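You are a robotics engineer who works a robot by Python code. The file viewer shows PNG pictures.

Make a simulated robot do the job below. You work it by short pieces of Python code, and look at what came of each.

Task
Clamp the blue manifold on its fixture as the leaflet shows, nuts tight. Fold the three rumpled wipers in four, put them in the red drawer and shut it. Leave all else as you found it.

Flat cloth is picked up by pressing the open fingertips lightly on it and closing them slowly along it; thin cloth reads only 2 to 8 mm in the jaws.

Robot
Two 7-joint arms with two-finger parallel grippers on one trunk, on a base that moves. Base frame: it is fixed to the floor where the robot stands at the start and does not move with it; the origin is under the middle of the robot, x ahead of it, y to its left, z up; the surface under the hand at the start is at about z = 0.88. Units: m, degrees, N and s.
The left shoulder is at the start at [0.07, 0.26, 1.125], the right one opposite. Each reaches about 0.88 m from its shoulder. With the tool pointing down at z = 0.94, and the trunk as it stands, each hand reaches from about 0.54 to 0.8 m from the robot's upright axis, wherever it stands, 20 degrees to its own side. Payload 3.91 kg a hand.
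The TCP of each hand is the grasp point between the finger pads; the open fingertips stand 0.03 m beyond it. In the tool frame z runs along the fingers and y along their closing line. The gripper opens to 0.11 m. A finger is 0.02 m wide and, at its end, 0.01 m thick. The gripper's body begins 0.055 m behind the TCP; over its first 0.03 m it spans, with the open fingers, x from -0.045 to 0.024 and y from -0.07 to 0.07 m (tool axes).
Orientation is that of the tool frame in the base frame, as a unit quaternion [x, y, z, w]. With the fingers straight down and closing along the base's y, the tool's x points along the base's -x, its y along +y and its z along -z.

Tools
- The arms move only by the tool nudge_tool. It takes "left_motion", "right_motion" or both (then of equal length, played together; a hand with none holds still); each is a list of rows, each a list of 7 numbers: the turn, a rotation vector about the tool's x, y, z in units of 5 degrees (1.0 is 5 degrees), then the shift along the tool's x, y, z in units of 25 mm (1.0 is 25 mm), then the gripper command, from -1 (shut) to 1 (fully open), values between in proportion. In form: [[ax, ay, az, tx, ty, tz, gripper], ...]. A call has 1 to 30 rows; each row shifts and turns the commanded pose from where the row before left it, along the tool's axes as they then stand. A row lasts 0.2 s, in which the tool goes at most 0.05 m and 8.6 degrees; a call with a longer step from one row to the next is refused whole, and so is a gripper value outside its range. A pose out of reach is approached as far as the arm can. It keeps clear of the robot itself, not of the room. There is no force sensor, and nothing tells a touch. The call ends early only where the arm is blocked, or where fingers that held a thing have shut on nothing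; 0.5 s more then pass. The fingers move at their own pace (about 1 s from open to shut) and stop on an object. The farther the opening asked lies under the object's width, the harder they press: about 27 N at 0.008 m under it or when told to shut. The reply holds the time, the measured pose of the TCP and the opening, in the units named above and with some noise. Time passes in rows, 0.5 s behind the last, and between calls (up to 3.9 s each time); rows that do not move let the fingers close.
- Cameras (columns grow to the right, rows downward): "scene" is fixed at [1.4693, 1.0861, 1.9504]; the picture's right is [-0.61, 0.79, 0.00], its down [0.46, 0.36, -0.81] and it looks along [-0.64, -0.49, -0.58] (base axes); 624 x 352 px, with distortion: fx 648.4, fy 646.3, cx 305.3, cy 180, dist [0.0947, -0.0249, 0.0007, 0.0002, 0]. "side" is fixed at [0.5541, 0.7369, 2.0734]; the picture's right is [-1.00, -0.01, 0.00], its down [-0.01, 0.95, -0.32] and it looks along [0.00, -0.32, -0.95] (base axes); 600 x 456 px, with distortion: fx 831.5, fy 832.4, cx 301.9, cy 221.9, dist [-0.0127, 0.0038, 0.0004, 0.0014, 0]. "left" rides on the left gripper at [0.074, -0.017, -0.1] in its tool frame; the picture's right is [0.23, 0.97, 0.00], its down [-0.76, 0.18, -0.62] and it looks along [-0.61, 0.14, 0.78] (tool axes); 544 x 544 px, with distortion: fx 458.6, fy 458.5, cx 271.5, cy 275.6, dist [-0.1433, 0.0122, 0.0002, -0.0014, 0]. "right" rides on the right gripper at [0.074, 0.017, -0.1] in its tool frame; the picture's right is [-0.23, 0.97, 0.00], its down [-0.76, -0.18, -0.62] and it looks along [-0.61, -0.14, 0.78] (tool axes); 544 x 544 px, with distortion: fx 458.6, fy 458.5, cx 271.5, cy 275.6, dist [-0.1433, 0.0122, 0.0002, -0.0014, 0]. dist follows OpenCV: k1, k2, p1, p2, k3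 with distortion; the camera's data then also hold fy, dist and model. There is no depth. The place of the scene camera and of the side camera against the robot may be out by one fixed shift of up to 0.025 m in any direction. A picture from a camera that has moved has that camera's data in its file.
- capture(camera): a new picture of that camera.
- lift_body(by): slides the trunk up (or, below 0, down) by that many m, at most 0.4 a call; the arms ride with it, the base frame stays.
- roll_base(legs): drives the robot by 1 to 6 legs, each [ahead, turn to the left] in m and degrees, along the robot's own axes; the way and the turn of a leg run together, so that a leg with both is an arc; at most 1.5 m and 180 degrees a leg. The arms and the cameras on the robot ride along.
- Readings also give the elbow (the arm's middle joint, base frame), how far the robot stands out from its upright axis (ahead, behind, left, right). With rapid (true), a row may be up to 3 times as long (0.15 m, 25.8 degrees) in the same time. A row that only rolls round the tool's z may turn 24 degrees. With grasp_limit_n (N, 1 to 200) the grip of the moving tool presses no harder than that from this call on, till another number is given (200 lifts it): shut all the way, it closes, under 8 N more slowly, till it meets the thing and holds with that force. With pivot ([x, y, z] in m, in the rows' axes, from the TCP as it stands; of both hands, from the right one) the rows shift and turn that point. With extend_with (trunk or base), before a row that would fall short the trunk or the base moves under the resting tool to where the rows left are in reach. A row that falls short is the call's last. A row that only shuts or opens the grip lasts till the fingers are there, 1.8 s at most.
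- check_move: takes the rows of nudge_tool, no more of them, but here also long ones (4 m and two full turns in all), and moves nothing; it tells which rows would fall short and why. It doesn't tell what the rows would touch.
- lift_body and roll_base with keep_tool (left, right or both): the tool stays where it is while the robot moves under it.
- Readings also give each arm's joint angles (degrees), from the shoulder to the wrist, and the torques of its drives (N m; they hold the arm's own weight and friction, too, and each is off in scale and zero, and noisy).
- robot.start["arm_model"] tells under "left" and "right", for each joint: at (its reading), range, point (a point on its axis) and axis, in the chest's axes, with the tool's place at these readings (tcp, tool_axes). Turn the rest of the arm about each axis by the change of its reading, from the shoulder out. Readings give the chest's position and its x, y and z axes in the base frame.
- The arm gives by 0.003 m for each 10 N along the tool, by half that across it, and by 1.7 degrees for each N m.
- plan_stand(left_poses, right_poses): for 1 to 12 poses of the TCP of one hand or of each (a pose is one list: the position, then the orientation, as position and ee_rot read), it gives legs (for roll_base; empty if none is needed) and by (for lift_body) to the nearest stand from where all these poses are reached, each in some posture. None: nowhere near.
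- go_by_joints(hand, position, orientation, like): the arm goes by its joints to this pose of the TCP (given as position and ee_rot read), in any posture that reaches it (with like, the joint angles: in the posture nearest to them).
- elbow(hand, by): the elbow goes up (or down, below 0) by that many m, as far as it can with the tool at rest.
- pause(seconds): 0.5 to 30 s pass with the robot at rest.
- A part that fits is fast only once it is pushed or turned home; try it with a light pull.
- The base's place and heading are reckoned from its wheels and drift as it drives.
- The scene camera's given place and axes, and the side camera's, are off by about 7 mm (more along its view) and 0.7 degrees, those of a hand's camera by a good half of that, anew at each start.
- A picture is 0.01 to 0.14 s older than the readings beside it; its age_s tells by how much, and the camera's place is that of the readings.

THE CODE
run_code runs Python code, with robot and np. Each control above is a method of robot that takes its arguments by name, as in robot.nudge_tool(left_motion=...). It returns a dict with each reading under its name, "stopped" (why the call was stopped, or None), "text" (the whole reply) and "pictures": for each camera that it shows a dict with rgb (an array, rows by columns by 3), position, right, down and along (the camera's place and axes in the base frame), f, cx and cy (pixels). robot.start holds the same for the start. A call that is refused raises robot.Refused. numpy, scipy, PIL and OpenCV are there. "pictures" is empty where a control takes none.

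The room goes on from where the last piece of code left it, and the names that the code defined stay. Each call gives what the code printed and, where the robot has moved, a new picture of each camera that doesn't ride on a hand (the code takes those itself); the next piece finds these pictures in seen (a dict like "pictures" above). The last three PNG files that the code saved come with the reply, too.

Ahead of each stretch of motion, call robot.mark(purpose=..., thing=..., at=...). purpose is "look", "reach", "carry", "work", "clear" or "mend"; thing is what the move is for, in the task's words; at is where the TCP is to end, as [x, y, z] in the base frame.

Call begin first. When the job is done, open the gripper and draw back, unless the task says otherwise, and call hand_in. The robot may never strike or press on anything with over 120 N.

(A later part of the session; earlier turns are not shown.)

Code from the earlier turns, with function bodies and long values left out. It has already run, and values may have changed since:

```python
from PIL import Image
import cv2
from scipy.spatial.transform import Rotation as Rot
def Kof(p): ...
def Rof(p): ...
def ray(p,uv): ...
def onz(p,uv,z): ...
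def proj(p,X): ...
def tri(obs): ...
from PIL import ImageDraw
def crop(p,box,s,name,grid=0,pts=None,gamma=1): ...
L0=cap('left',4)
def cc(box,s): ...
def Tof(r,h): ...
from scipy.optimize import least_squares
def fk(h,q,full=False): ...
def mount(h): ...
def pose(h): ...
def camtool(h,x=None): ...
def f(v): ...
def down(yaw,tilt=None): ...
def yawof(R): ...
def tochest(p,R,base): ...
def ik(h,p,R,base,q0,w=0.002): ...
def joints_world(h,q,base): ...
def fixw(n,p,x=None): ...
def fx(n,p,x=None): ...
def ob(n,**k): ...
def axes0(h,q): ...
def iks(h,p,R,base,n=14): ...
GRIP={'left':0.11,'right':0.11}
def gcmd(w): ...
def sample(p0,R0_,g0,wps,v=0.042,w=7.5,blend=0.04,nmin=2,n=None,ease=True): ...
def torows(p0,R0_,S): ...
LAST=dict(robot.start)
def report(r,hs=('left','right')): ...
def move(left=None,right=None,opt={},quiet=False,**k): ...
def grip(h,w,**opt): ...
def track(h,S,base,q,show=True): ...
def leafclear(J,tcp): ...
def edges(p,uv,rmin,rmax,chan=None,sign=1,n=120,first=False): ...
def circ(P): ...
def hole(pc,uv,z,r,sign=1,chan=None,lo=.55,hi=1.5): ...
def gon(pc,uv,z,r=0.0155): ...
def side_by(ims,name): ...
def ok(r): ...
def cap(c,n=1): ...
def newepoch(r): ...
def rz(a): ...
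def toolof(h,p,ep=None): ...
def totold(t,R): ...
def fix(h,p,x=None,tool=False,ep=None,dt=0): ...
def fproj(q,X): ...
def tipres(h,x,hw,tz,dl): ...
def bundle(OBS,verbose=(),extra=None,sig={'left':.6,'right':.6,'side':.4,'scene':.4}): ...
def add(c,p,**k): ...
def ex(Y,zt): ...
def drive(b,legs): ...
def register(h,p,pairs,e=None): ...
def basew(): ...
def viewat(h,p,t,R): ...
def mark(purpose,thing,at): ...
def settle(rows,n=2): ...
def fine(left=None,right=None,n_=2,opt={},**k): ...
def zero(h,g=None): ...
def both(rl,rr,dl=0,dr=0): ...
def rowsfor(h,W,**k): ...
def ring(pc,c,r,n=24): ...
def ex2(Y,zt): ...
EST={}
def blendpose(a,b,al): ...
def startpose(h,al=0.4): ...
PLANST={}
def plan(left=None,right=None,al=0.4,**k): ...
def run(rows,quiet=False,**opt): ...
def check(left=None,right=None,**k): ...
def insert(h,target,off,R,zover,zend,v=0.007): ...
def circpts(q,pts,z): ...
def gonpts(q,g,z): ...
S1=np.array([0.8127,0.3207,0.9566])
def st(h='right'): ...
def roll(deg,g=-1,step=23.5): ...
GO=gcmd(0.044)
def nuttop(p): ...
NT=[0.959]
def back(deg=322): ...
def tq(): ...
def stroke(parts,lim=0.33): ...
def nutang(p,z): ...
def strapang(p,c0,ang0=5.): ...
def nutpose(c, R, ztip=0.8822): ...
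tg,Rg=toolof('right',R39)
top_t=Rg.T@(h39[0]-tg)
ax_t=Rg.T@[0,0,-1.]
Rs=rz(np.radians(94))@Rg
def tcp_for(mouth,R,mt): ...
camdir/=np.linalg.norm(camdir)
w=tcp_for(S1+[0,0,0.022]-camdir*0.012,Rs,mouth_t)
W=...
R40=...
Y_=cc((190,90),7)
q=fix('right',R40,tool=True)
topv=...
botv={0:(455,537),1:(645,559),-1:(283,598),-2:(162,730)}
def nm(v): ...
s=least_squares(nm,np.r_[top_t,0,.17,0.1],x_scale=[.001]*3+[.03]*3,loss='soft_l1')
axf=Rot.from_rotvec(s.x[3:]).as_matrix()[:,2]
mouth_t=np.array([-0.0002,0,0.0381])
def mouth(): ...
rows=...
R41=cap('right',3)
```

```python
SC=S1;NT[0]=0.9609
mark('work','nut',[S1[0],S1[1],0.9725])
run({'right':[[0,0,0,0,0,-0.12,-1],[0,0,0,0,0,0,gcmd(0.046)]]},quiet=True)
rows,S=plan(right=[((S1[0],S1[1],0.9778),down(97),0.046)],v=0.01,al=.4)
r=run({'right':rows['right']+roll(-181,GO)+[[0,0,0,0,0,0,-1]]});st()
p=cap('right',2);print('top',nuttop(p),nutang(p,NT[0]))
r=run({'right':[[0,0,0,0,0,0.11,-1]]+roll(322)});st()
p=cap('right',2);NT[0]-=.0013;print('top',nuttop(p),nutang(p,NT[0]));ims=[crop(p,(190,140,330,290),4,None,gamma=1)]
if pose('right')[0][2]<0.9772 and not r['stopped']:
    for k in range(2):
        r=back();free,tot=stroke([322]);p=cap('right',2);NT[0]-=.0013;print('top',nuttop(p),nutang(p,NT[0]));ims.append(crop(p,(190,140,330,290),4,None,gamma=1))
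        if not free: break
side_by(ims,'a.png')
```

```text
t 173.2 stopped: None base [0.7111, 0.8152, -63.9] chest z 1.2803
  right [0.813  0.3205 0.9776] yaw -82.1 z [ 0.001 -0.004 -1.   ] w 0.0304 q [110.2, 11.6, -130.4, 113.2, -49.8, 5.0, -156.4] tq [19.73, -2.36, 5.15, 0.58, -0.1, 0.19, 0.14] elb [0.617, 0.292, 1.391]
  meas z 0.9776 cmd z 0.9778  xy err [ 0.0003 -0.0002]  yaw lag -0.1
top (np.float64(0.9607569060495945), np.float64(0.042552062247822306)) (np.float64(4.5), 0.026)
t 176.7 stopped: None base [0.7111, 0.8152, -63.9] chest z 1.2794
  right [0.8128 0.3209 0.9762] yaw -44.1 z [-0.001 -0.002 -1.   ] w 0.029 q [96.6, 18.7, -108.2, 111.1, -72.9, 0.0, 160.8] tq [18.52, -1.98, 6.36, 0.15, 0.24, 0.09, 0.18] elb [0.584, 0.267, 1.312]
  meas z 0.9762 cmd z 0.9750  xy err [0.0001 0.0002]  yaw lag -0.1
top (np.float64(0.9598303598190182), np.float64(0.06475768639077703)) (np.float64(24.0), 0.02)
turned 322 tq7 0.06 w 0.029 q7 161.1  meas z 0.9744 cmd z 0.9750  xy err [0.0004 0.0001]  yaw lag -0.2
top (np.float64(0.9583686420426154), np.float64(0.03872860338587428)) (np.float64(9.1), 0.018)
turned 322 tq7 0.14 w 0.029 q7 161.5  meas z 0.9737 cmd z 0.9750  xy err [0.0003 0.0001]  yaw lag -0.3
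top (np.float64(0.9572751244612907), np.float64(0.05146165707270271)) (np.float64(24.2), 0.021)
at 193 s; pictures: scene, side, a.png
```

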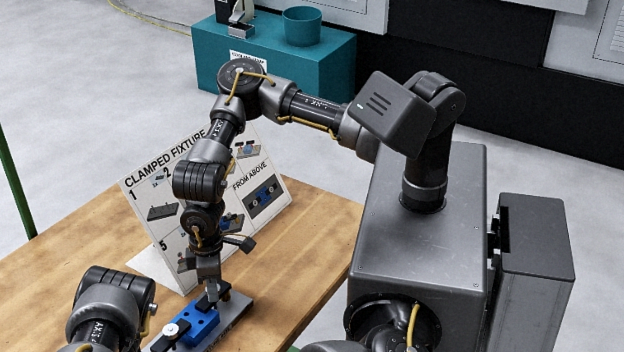

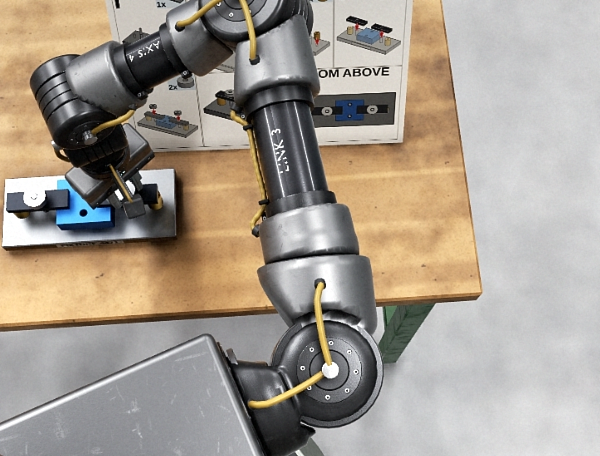

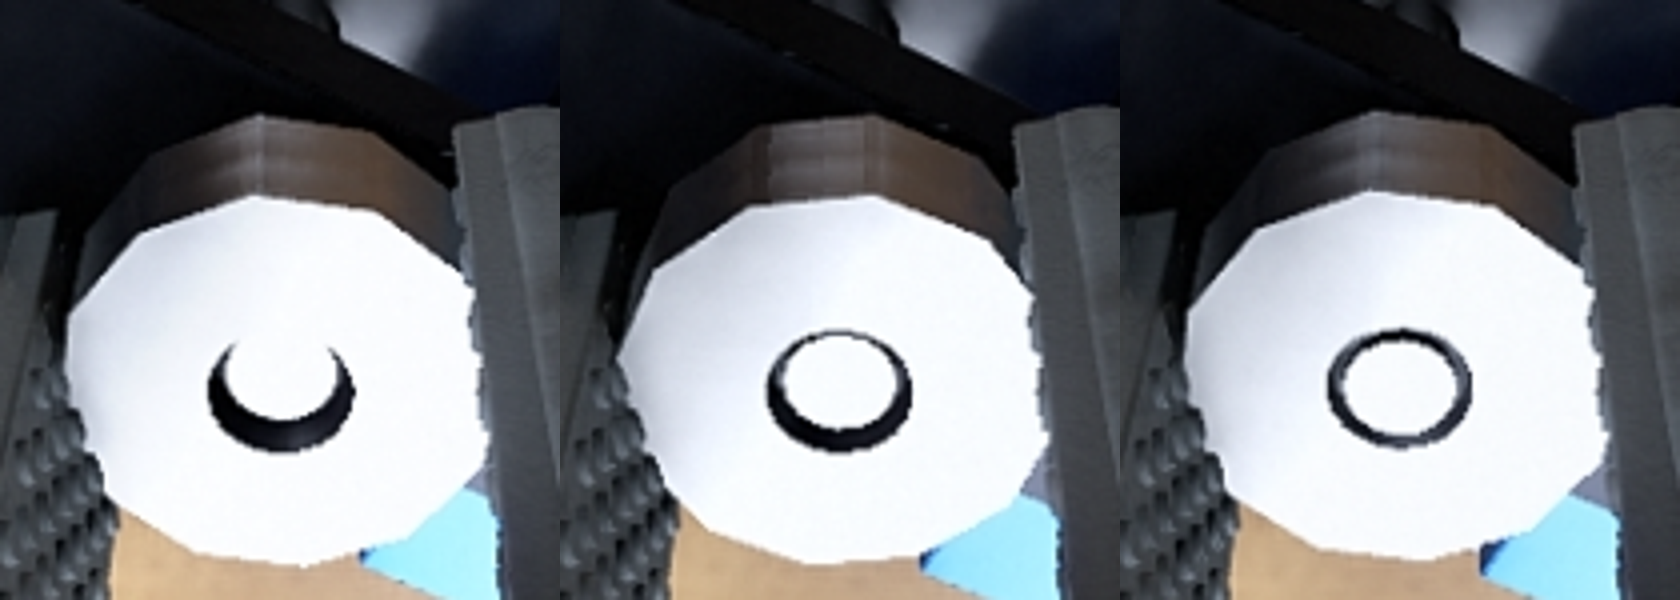

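```python
r=back();free,tot=stroke([322]);p=cap('right',2);NT[0]-=.0013;print('top',nuttop(p),nutang(p,NT[0]));ims=[crop(p,(190,140,330,290),3,None,gamma=1)]
if free:
    r=run({'right':[[0,0,0,0,0,0,GO],[0,0,-1.6,0,0,0.08,GO]]+roll(-314,GO)+[[0,0,0,0,0,0,-1]]},quiet=True)
    for d in(140,70,38,37,37):
        free,tot=stroke([d]);p=cap('right',2);print('    top',nuttop(p),nutang(p,0.9548),'yaw %.1f'%yawof(pose('right')[1]));ims.append(crop(p,(190,140,330,290),2.2,None,gamma=1))
        if not free: break
side_by(ims,'a.png')
```

```text
turned 322 tq7 0.04 w 0.029 q7 160.9  meas z 0.9739 cmd z 0.9750  xy err [0.0001 0.0004]  yaw lag -0.4
top (np.float64(0.9560868844255596), np.float64(0.040674600063929194)) (np.float64(8.6), 0.022)
turned 140 tq7 0.1 w 0.029 q7 -19.9  meas z 0.9722 cmd z 0.9730  xy err [0.     0.0001]  yaw lag -0.0
    top (np.float64(0.9562182353887227), np.float64(0.08650978322930326)) (np.float64(25.0), 0.929) yaw 138.0
turned 70 tq7 0.22 w 0.029 q7 49.1  meas z 0.9722 cmd z 0.9730  xy err [ 0. -0.]  yaw lag 0.1
    top (np.float64(0.9551253984375576), np.float64(0.10876151810644726)) (np.float64(15.8), 0.057) yaw 68.1
turned 38 tq7 0.51 w 0.031 q7 86.5  meas z 0.9727 cmd z 0.9730  xy err [-0.0002 -0.    ]  yaw lag 0.6
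    top (np.float64(0.9553471358413798), np.float64(0.07566707699148542)) (np.float64(22.3), 0.024) yaw 30.6
at 210 s; pictures: scene, side, a.png
```

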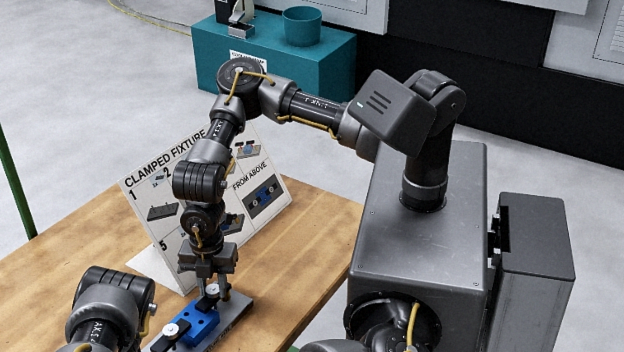

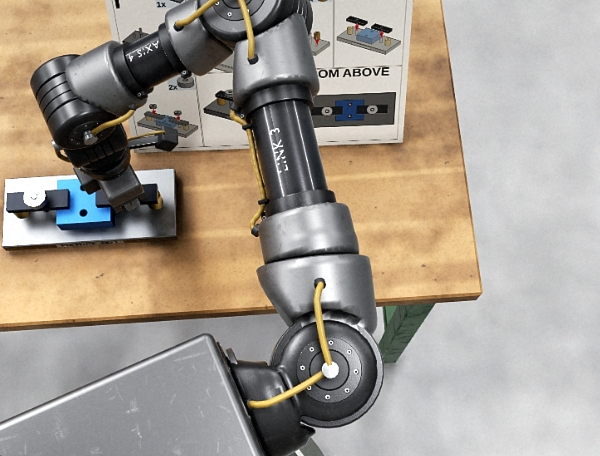

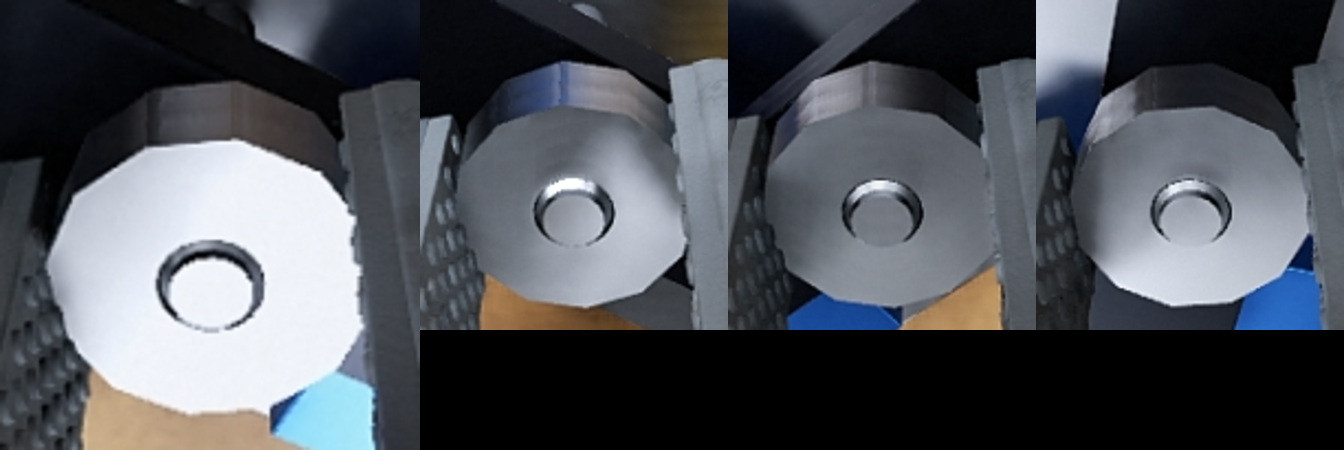

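```python
stroke([66]);R42=cap('right',6);print(nutang(R42,0.9545),nuttop(R42))
crop(R42,(100,60,430,330),4,'a.png',10,gamma=.9)
```

```text
turned 66 tq7 0.2 w 0.0302 q7 153.0  meas z 0.9744 cmd z 0.9730  xy err [ 0.0006 -0.0001]  yaw lag -0.1
(np.float64(22.4), 0.02) (np.float64(0.9551185890933792), np.float64(0.06449762300999749))
at 212 s; pictures: scene, side, a.png
```

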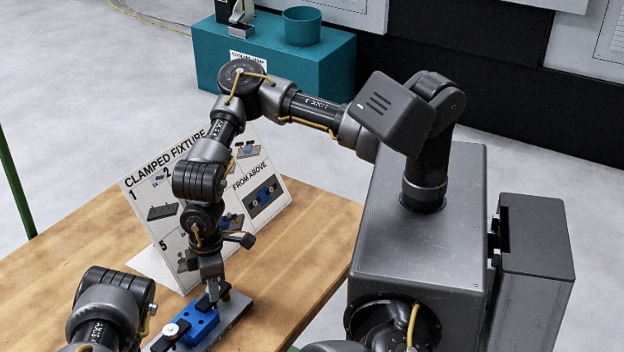

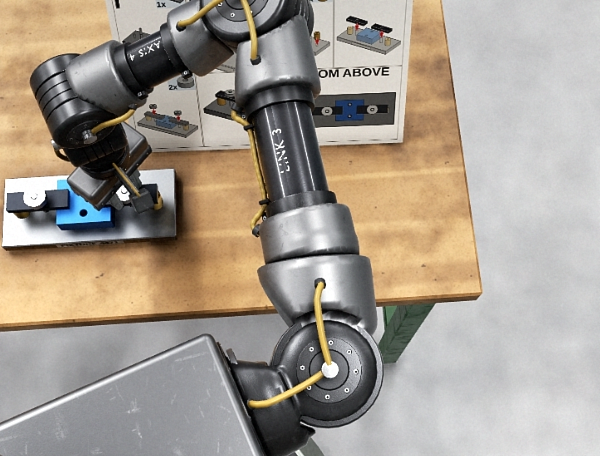

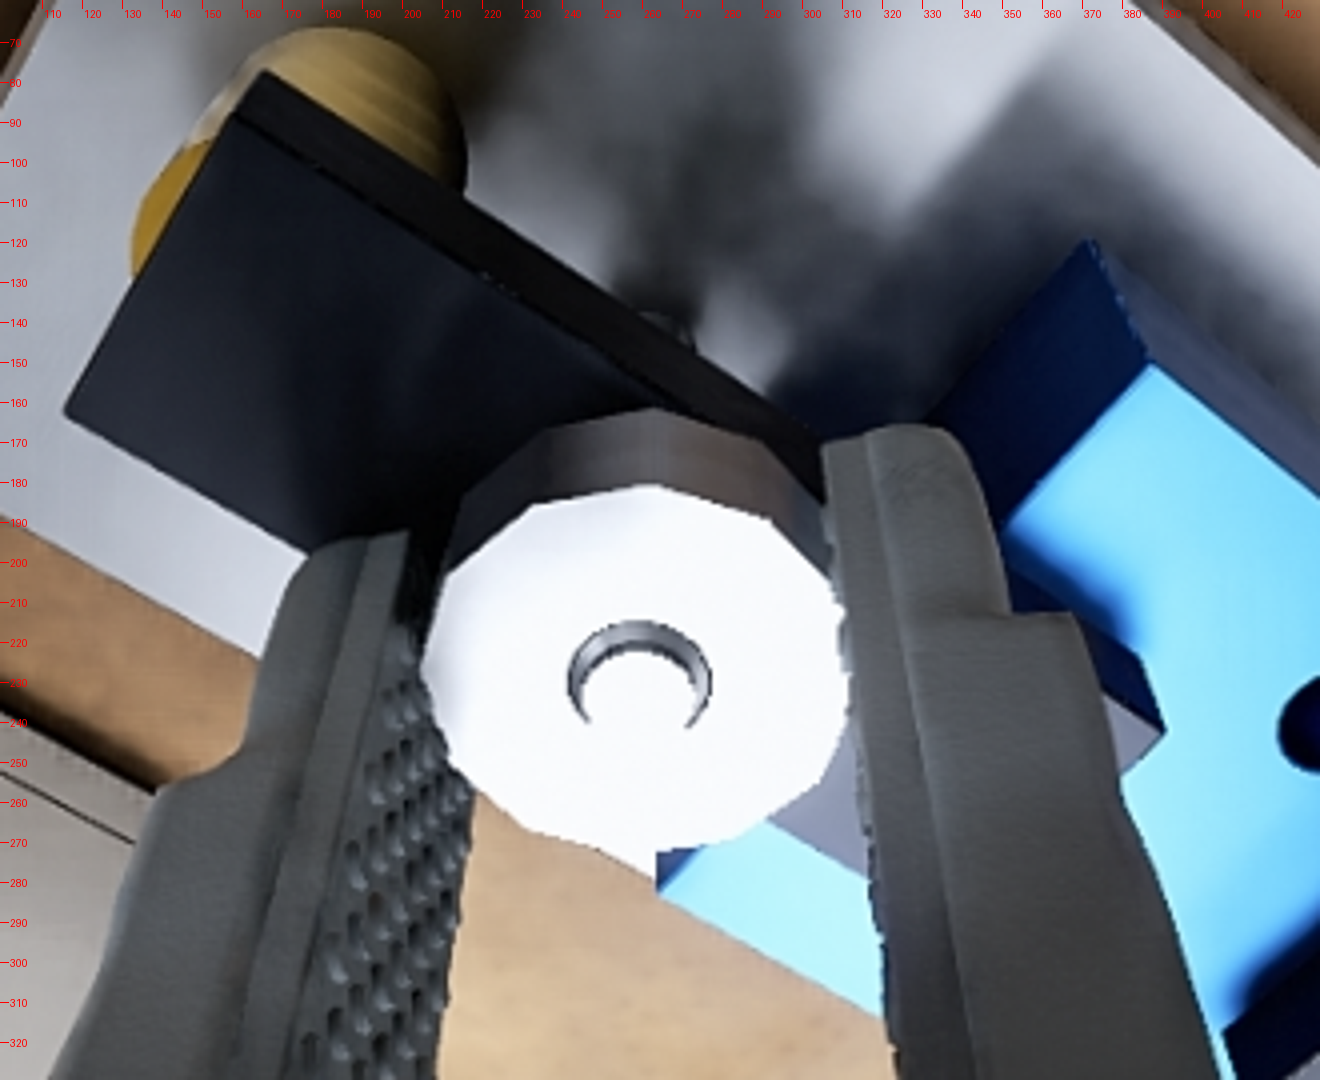

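```python
def tilt(yaw,a): return down(yaw)@Rot.from_euler('y',-a,degrees=True).as_matrix()
t,R=pose('right')
WR=[((t[0],t[1],1.03),None,None),((0.84,0.33,1.24),tilt(-45,45),0.06)]
WL=[((1.15,0.52,1.24),tilt(-128,45),None)]
GRIP['right']=0.046
rows,S=plan(WL,WR);PLANST.clear()
for h in S: o=track(h,S[h],basew(),LAST[h+'_joint angles'],show=False);print(h,o[-1][0].round(),o[-1][1],o[-1][2][3:])
check(WL,WR);GRIP['right']=0
```

```text
left [ 128.   71. -101.  134.  -51.   21.  107.] 1.2921015943648654e-05 [[1.3672 0.8812 1.369 ]
 [1.247  0.6869 1.4201]
 [1.2328 0.6258 1.3743]
 [1.2088 0.5952 1.3355]]
right [ 158.   13. -147.  138.  -18.  -17.  172.] 3.4676478286137997 [[0.5403 0.4467 1.6153]
 [0.6955 0.4178 1.4424]
 [0.7261 0.3976 1.3741]
 [0.7563 0.3731 1.3352]]
10 rows; right hand would fall short: row 6, 7, 8, 9 (row 6: joint 5, 7 at its end (1 is at the shoulder); short by 0.01 m and 2.0 degrees; another posture of the arm reaches the last pose; with extend_with the robot looks for a place from which the rows are in reach)
at 212 s; pictures: scene, side
```

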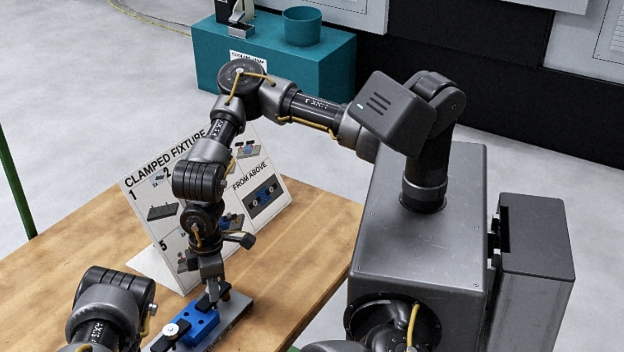

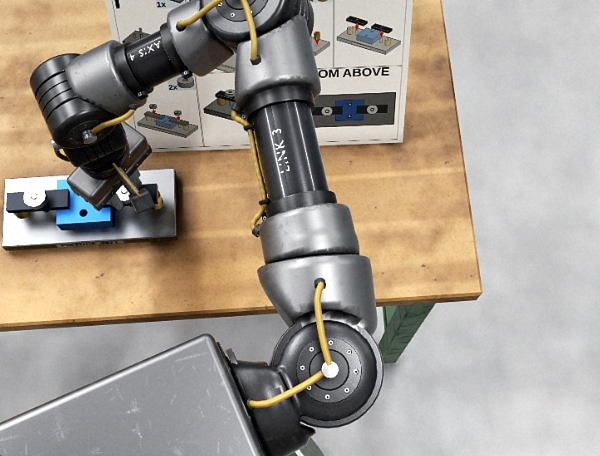

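```python
WR=[((t[0],t[1],1.03),None,None),((0.86,0.33,1.17),tilt(8,42),0.06)]
WL=[((1.19,0.47,1.17),tilt(-95,42),None)]
GRIP['right']=0.046
rows,S=plan(WL,WR);PLANST.clear()
for h in S: o=track(h,S[h],basew(),LAST[h+'_joint angles'],show=False);print(h,o[-1][0].round(),o[-1][1],o[-1][2][3])
good=ok(check(WL,WR));GRIP['right']=0
def up(p,s=1.6): return Image.fromarray(p['rgb'][:410][::-1,::-1]).resize((int(544*s),int(410*s)),Image.BICUBIC)
if good:
    mark('clear','nut',[t[0],t[1],1.03])
    run({'right':[[0,0,0,0,0,0,gcmd(0.046)]]},quiet=True)
    mark('look','wipers and red drawer',[0.86,0.33,1.17])
    move(WL,WR)
    L11=cap('left',3);R43=cap('right',3);side_by([up(R43),up(L11)],'a.png')
```

```text
left [ 121.   62. -107.  137.  -57.  -12.  134.] 2.4779671463685476e-05 [1.3658 0.818  1.378 ]
right [106.  41. -92. 126. -49.   3. 108.] 4.0376941687060965e-05 [0.4525 0.2594 1.3615]
12 rows; every row is in reach
t 215.4 stopped: None base [0.7111, 0.8152, -63.9] chest z 1.2797
  left [1.1897 0.4692 1.1703] yaw -95.0 z [-0.054 -0.665 -0.745] w 0.0899 q [120.4, 62.0, -105.8, 136.8, -57.9, -12.0, 134.5] tq [11.39, -6.28, 6.03, -3.11, 1.0, -0.65, -0.14] elb [1.341, 0.844, 1.376]
  right [0.8595 0.3295 1.17  ] yaw 8.3 z [ 0.661  0.092 -0.745] w 0.0592 q [107.5, 40.8, -94.9, 125.7, -46.7, 3.1, 108.2] tq [18.3, -3.57, 8.04, -1.01, 1.38, -0.17, 0.18] elb [0.434, 0.276, 1.369]
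at 215 s; pictures: scene, side, a.png
```

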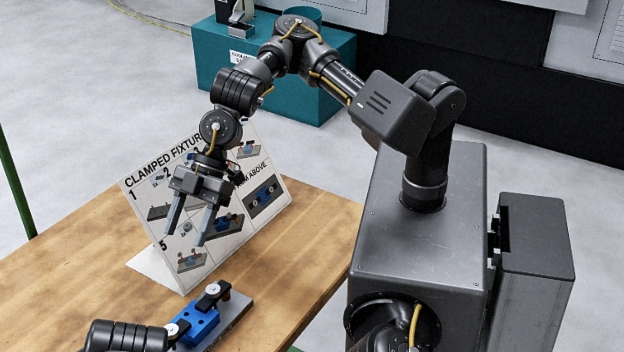

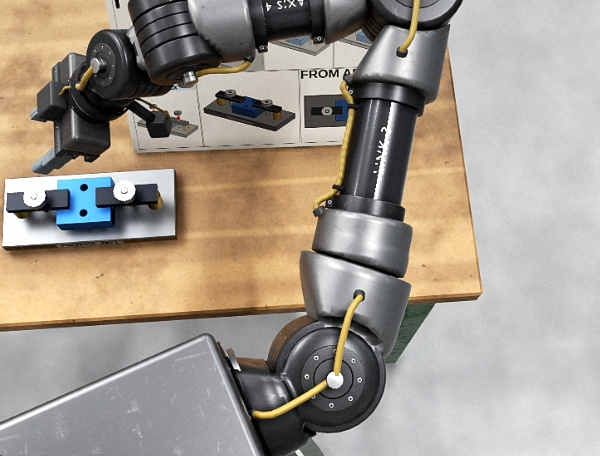

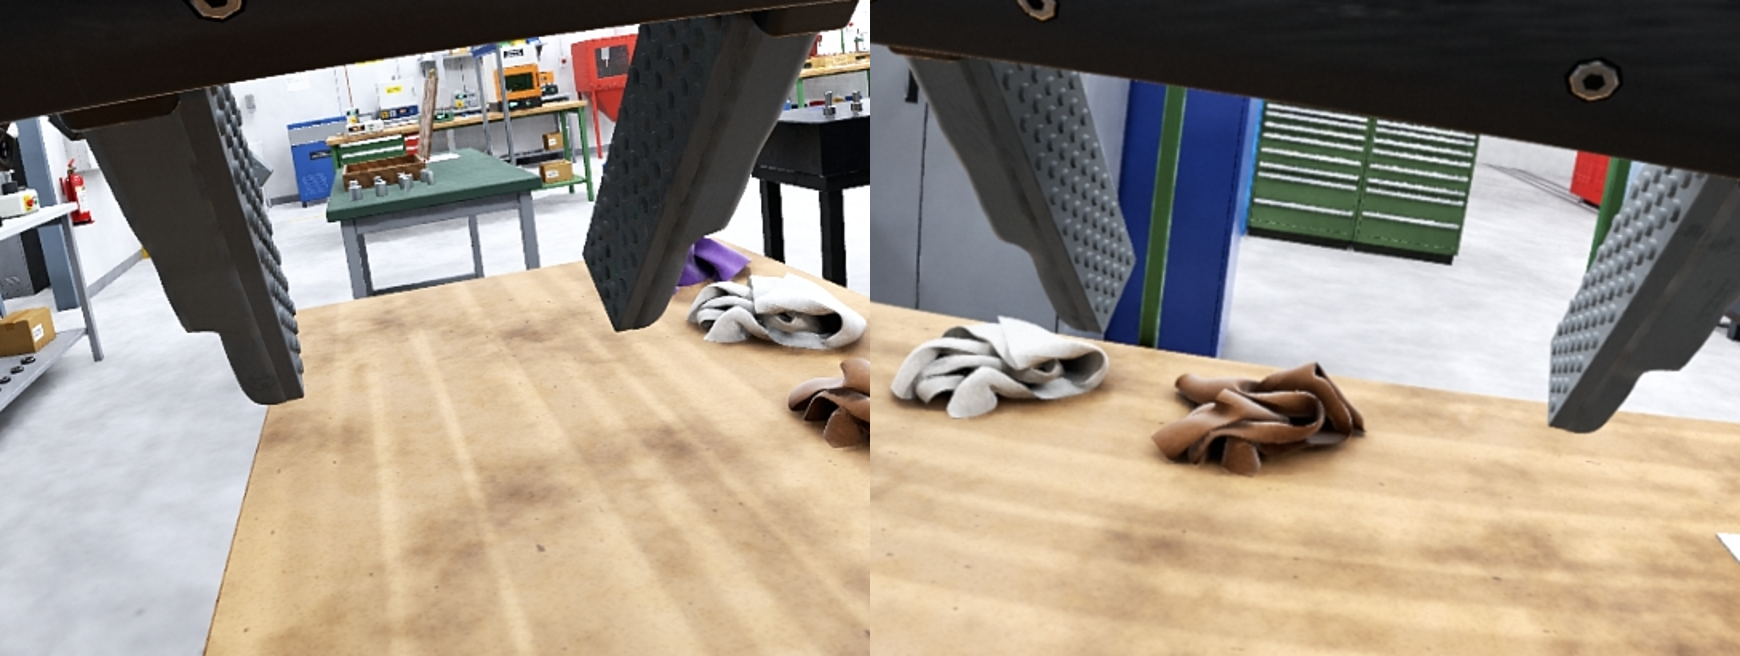

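```python
ZT=0.877
def topview(pcs,xr,yr,z=ZT,res=0.001,name=None,grid=0.1,masks=None,pts=None,gamma=1):
    """as seen by a robot facing -y: picture right = -x, picture up = -y"""
    xs=np.arange(xr[1],xr[0],-res);ys=np.arange(yr[0],yr[1],res);XX,YY=np.meshgrid(xs,ys);P=np.c_[XX.ravel(),YY.ravel(),np.full(XX.size,z)]
    out=np.zeros((*XX.shape,3),np.uint8);done=np.zeros(XX.shape,bool)
    for i,q in enumerate(pcs):
        c=(P-q['position'])@np.array([q['right'],q['down'],q['along']]).T
        good=(c[:,2]>0.02)&((c[:,0]**2+c[:,1]**2)<1.1*c[:,2]**2);uv=fproj(q,P);uv[~good]=-10
        mx=uv[:,0].reshape(XX.shape).astype(np.float32);my=uv[:,1].reshape(XX.shape).astype(np.float32)
        im=cv2.remap(q['rgb'],mx,my,cv2.INTER_CUBIC);m=np.ones(q['rgb'].shape[:2],np.uint8) if masks is None or masks[i] is None else masks[i]
        ok_=cv2.remap(m,mx,my,cv2.INTER_NEAREST)>0;k=ok_&~done;out[k]=im[k];done|=k
    if gamma!=1: out=(255*(out/255.)**gamma).astype(np.uint8)
    im=Image.fromarray(out);d=ImageDraw.Draw(im)
    if grid:
        for x in np.arange(np.ceil(xr[0]/grid)*grid,xr[1],grid):
            d.text(((xr[1]-x)/res+2,2),'%.2f'%x,fill='red')
            for y in np.arange(np.ceil(yr[0]/grid)*grid,yr[1],grid):
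                u,v=(xr[1]-x)/res,(y-yr[0])/res;d.line([u-3,v,u+3,v],fill='red');d.line([u,v-3,u,v+3],fill='red')
        for y in np.arange(np.ceil(yr[0]/grid)*grid,yr[1],grid): d.text((2,(y-yr[0])/res),'%.2f'%y,fill='red')
    if pts is not None:
        for p in pts: u,v=(xr[1]-p[0])/res,(p[1]-yr[0])/res;d.ellipse([u-3,v-3,u+3,v+3],fill='lime')
    if name: im.save(name)
    return im
def handmask(h,w):
    q=fix(h,L0,tool=True);m=np.ones((544,544),np.uint8)
    body=[(0,405),(544,328),(544,544),(0,544)] if h=='right' else [(0,293),(544,378),(544,544),(0,544)]
    cv2.fillPoly(m,[np.array(body,np.int32)],0)
    for s in(-1,1):
        for (z0,z1,th,hw) in((0.034,0.005,.013,.011),(0.012,-0.04,.018,.012)):
            pts=[[x,s*(w/2+d),z] for x in(-hw,hw) for d in(-.001,th) for z in(z0,z1)];cv2.fillConvexPoly(m,cv2.convexHull(fproj(q,pts).astype(np.int32)),0)
    return m
topview([fx('left',L11),fx('right',R43)],(0.7,2.3),(-0.4,0.7),name='a.png',masks=[handmask('left',.09),handmask('right',.06)])
side_by([up(R43,3).crop((900,380,1632,900)),up(L11,3).crop((0,520,1000,950))],'b.png')
```

```text
at 215 s; pictures: a.png, b.png
```

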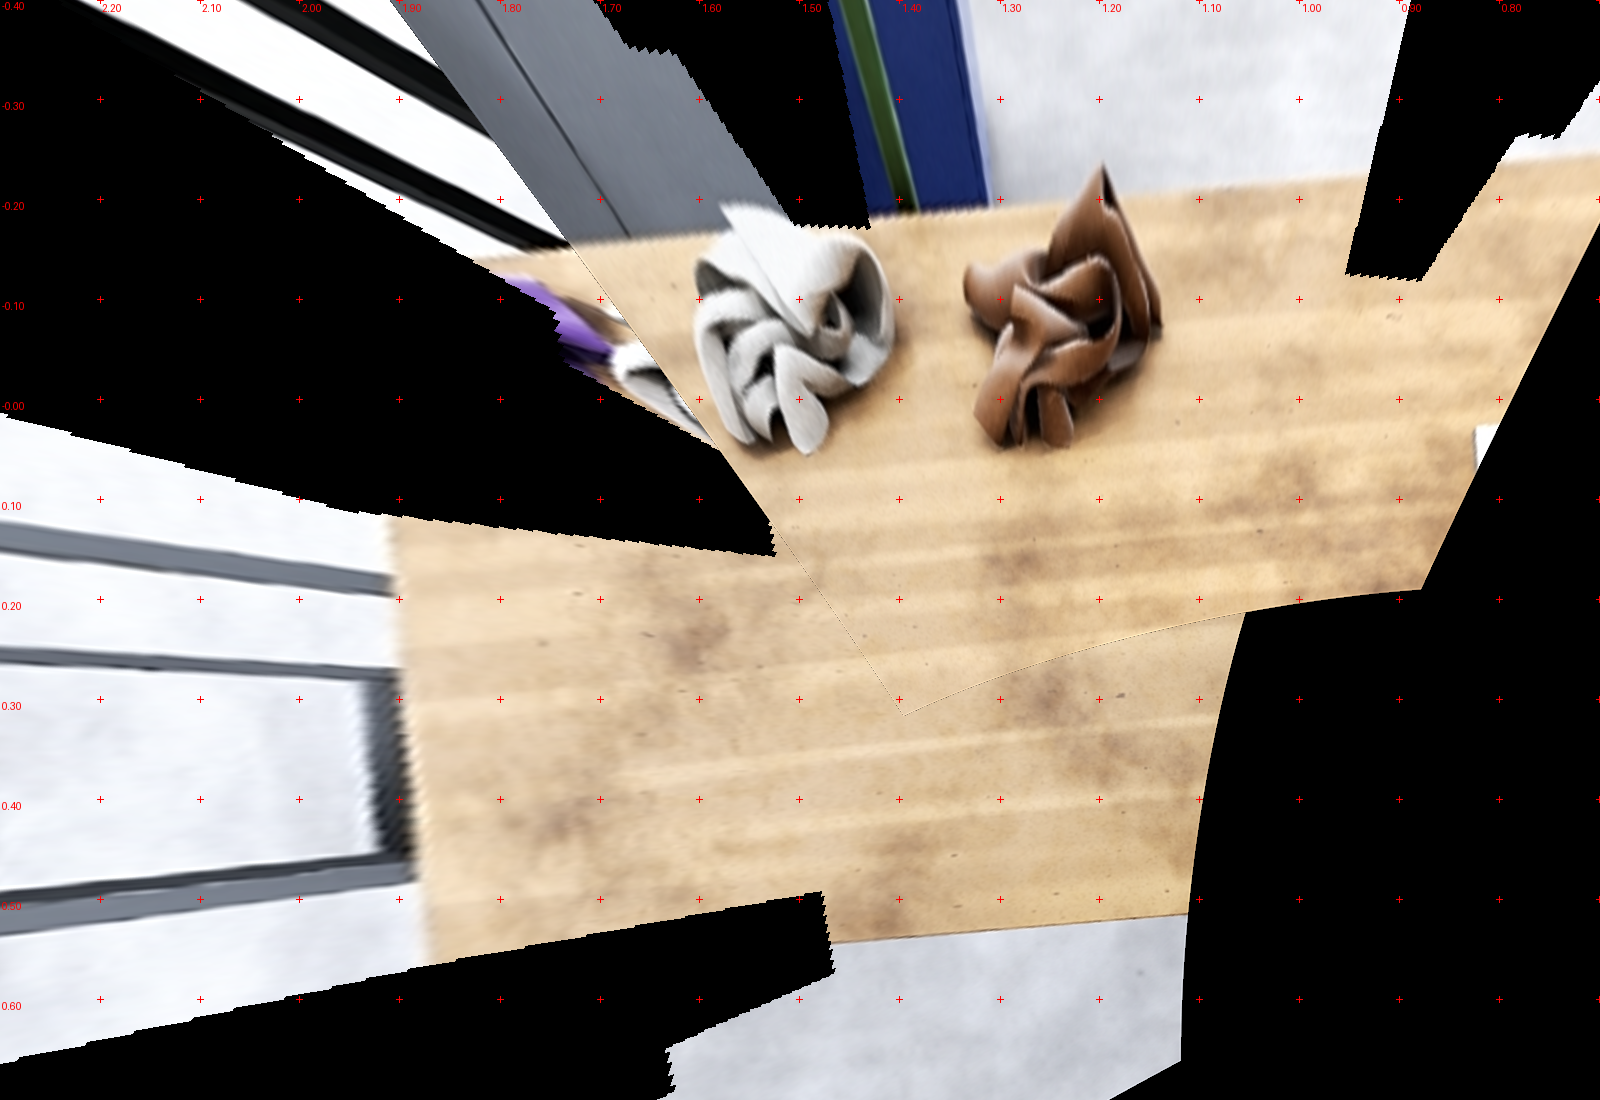

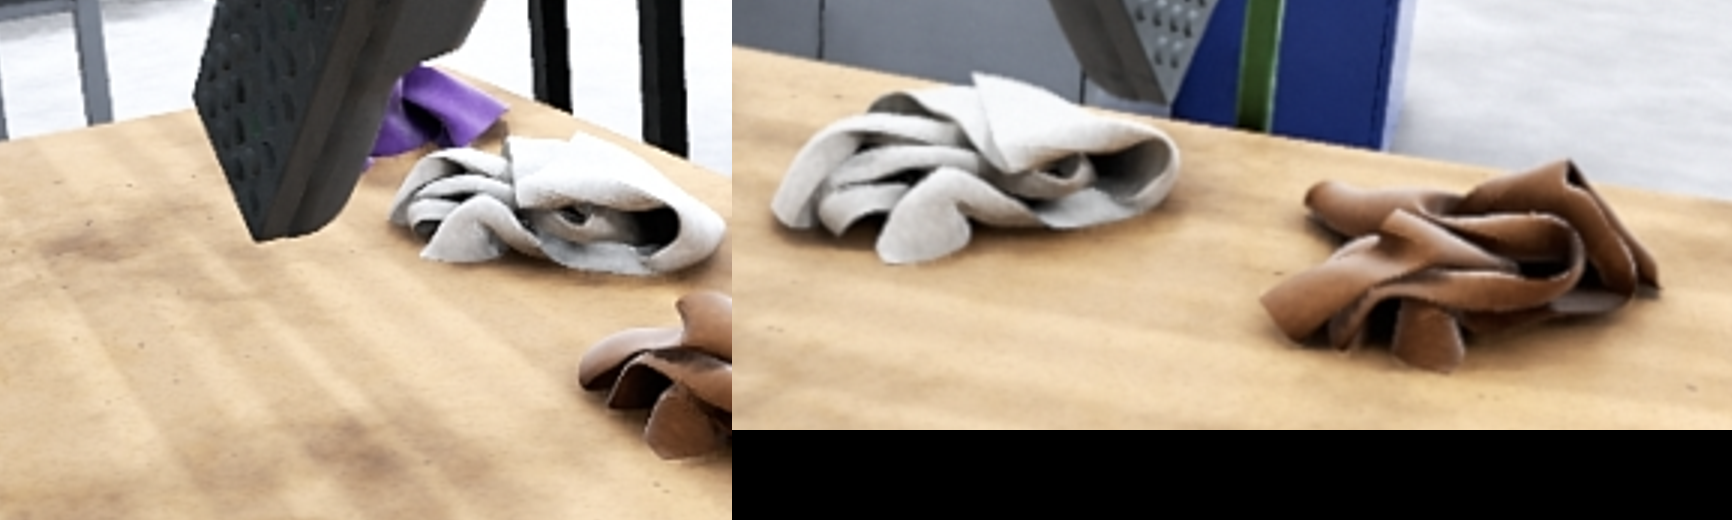

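```python
D5=cap('side',6);crop(D5,(0,160,200,260),8,'b.png',10)
mark('look','red drawer',[1.2,0.75,1.17])
def drive_(legs,**k):
    r=robot.roll_base(legs=[[float(a),float(b)] for a,b in legs],**k);newepoch(r);EST.clear();report(r);print(basew());return r
r=drive_([[0,80]])
L12=cap('left',3);R44=cap('right',3);side_by([up(R44),up(L12)],'a.png')
```

```text
t 219.7 stopped: None base [0.7133, 0.8154, 16.7] chest z 1.2797
  left [1.1265 1.1968 1.1698] yaw -13.8 z [ 0.648 -0.156 -0.745] w 0.0899 q [120.3, 62.1, -105.7, 136.7, -57.9, -12.1, 134.4] tq [12.2, -6.72, 5.58, -3.33, 0.92, -0.59, -0.14] elb [0.779, 1.443, 1.375]
  right [1.2142 0.8473 1.1706] yaw 89.4 z [ 0.01   0.666 -0.746] w 0.0592 q [107.5, 40.8, -94.8, 125.7, -46.8, 3.1, 108.3] tq [17.11, -3.95, 7.87, -1.69, 1.52, -0.38, 0.15] elb [1.2, 0.459, 1.37]
(np.float64(0.7376836840327422), np.float64(0.7964377210080557), np.float64(15.923583467030559), 1.2797)
at 220 s; pictures: scene, side, b.png, a.png
```

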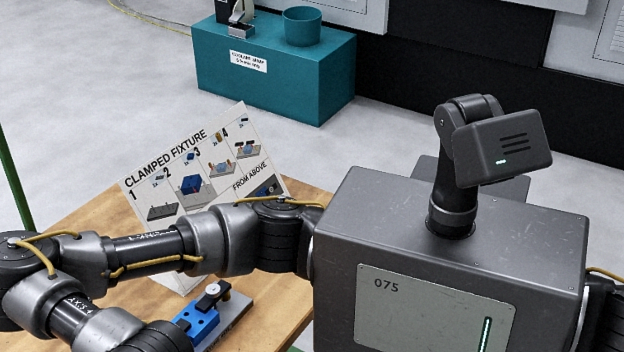

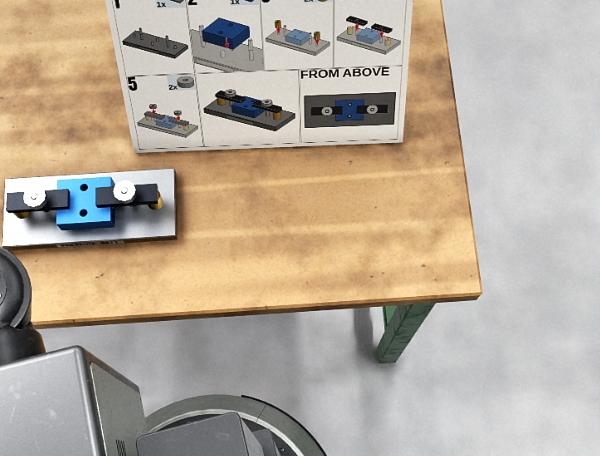

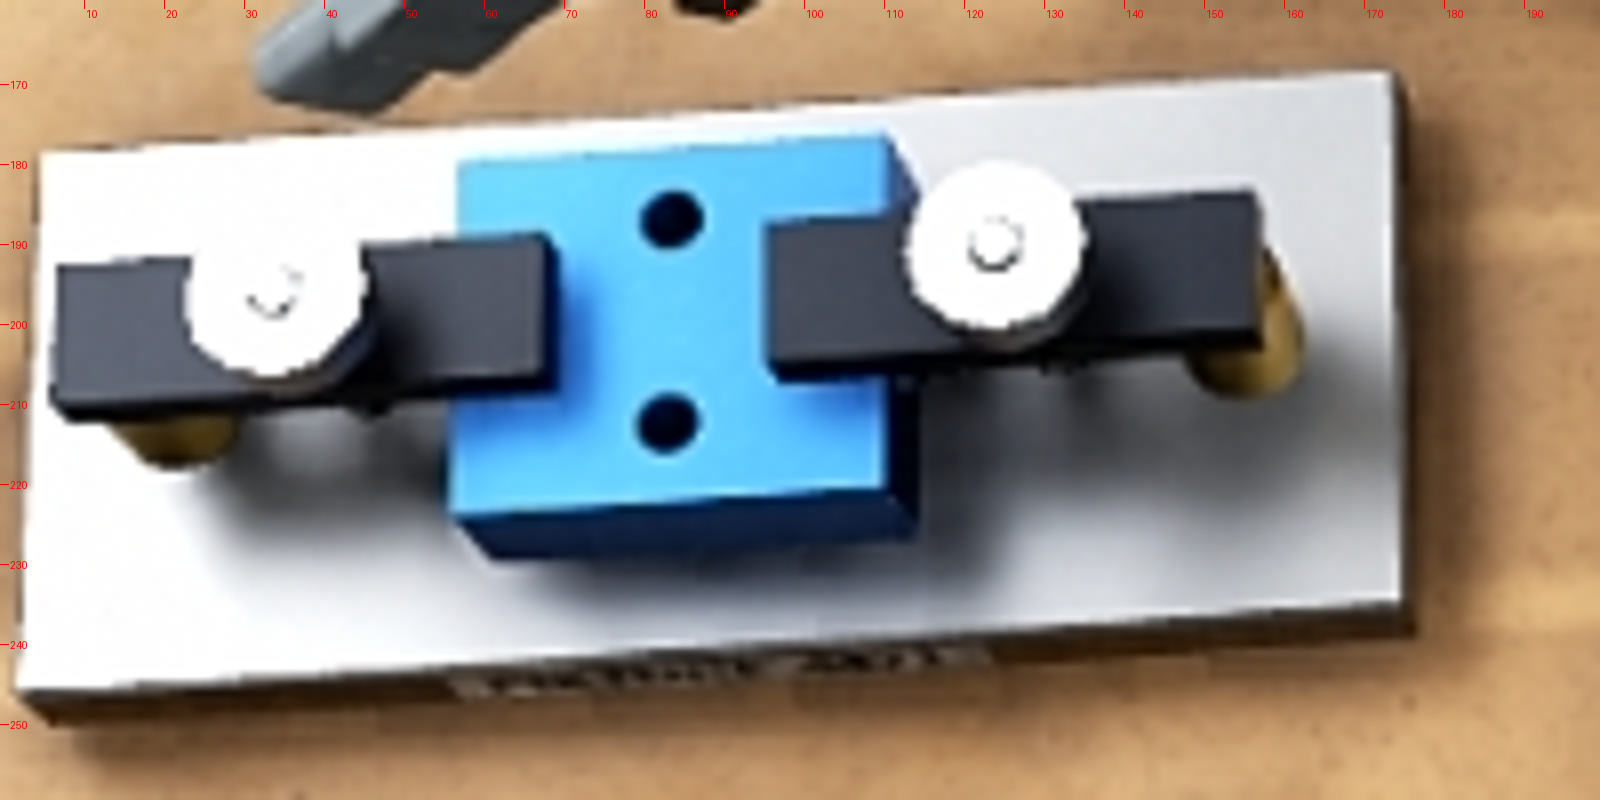

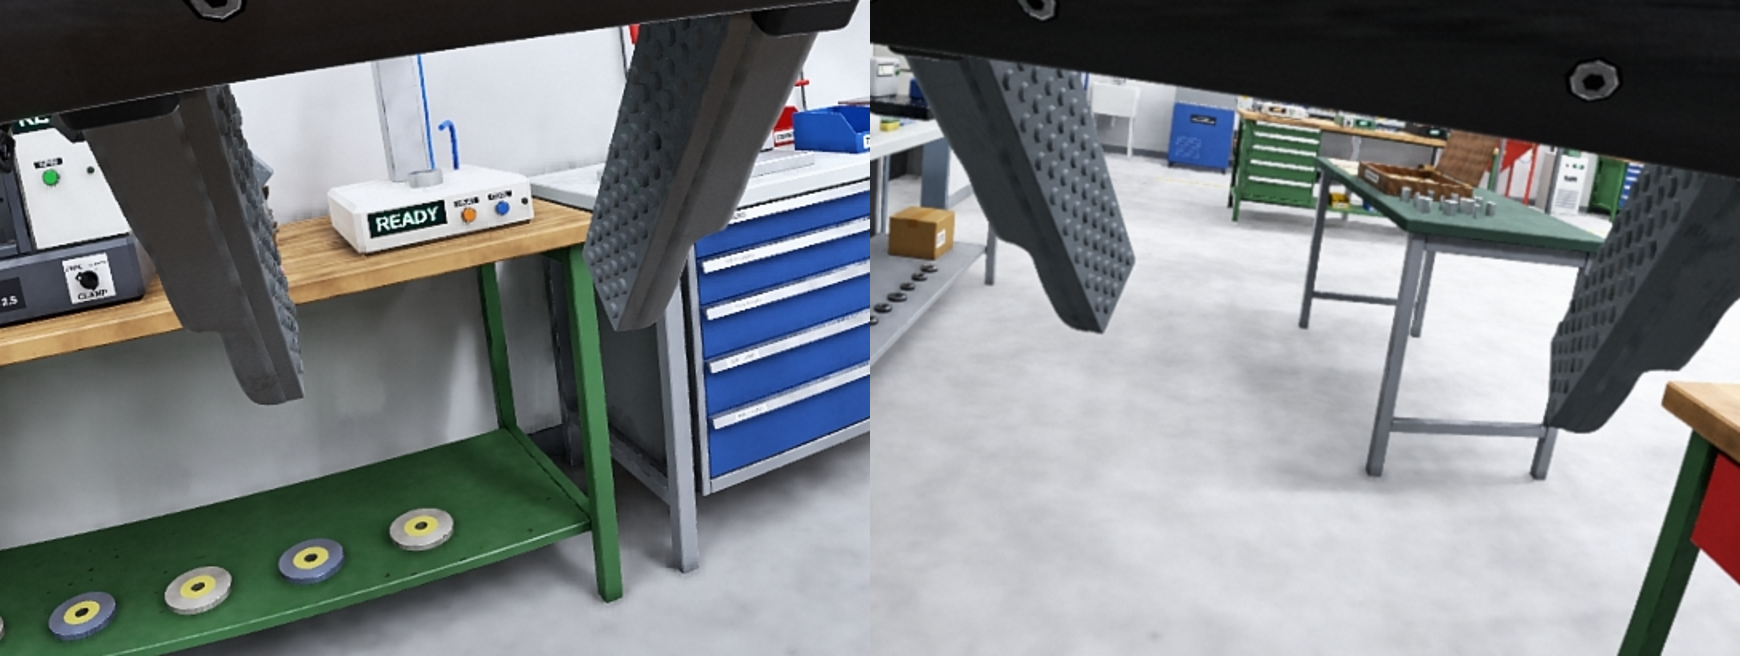

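```python
t,R=pose('left')
mark('look','red drawer',[t[0]+.02,t[1]-.08,1.13])
move(left=[((t[0]+.02,t[1]-.08,1.13),tilt(-58,36),0.11)])
L13=cap('left',4);up(L13,3).save('a.png')
```

```text
t 221.8 stopped: None base [0.7133, 0.8154, 16.7] chest z 1.2793
  left [1.1466 1.1169 1.1303] yaw -57.7 z [ 0.312 -0.498 -0.809] w 0.1099 q [110.9, 52.3, -105.7, 122.2, -47.4, 12.3, 92.3] tq [14.72, -4.4, 6.67, -2.06, 1.25, -0.18, -0.08] elb [0.849, 1.423, 1.362]
at 222 s; pictures: scene, side, a.png
```

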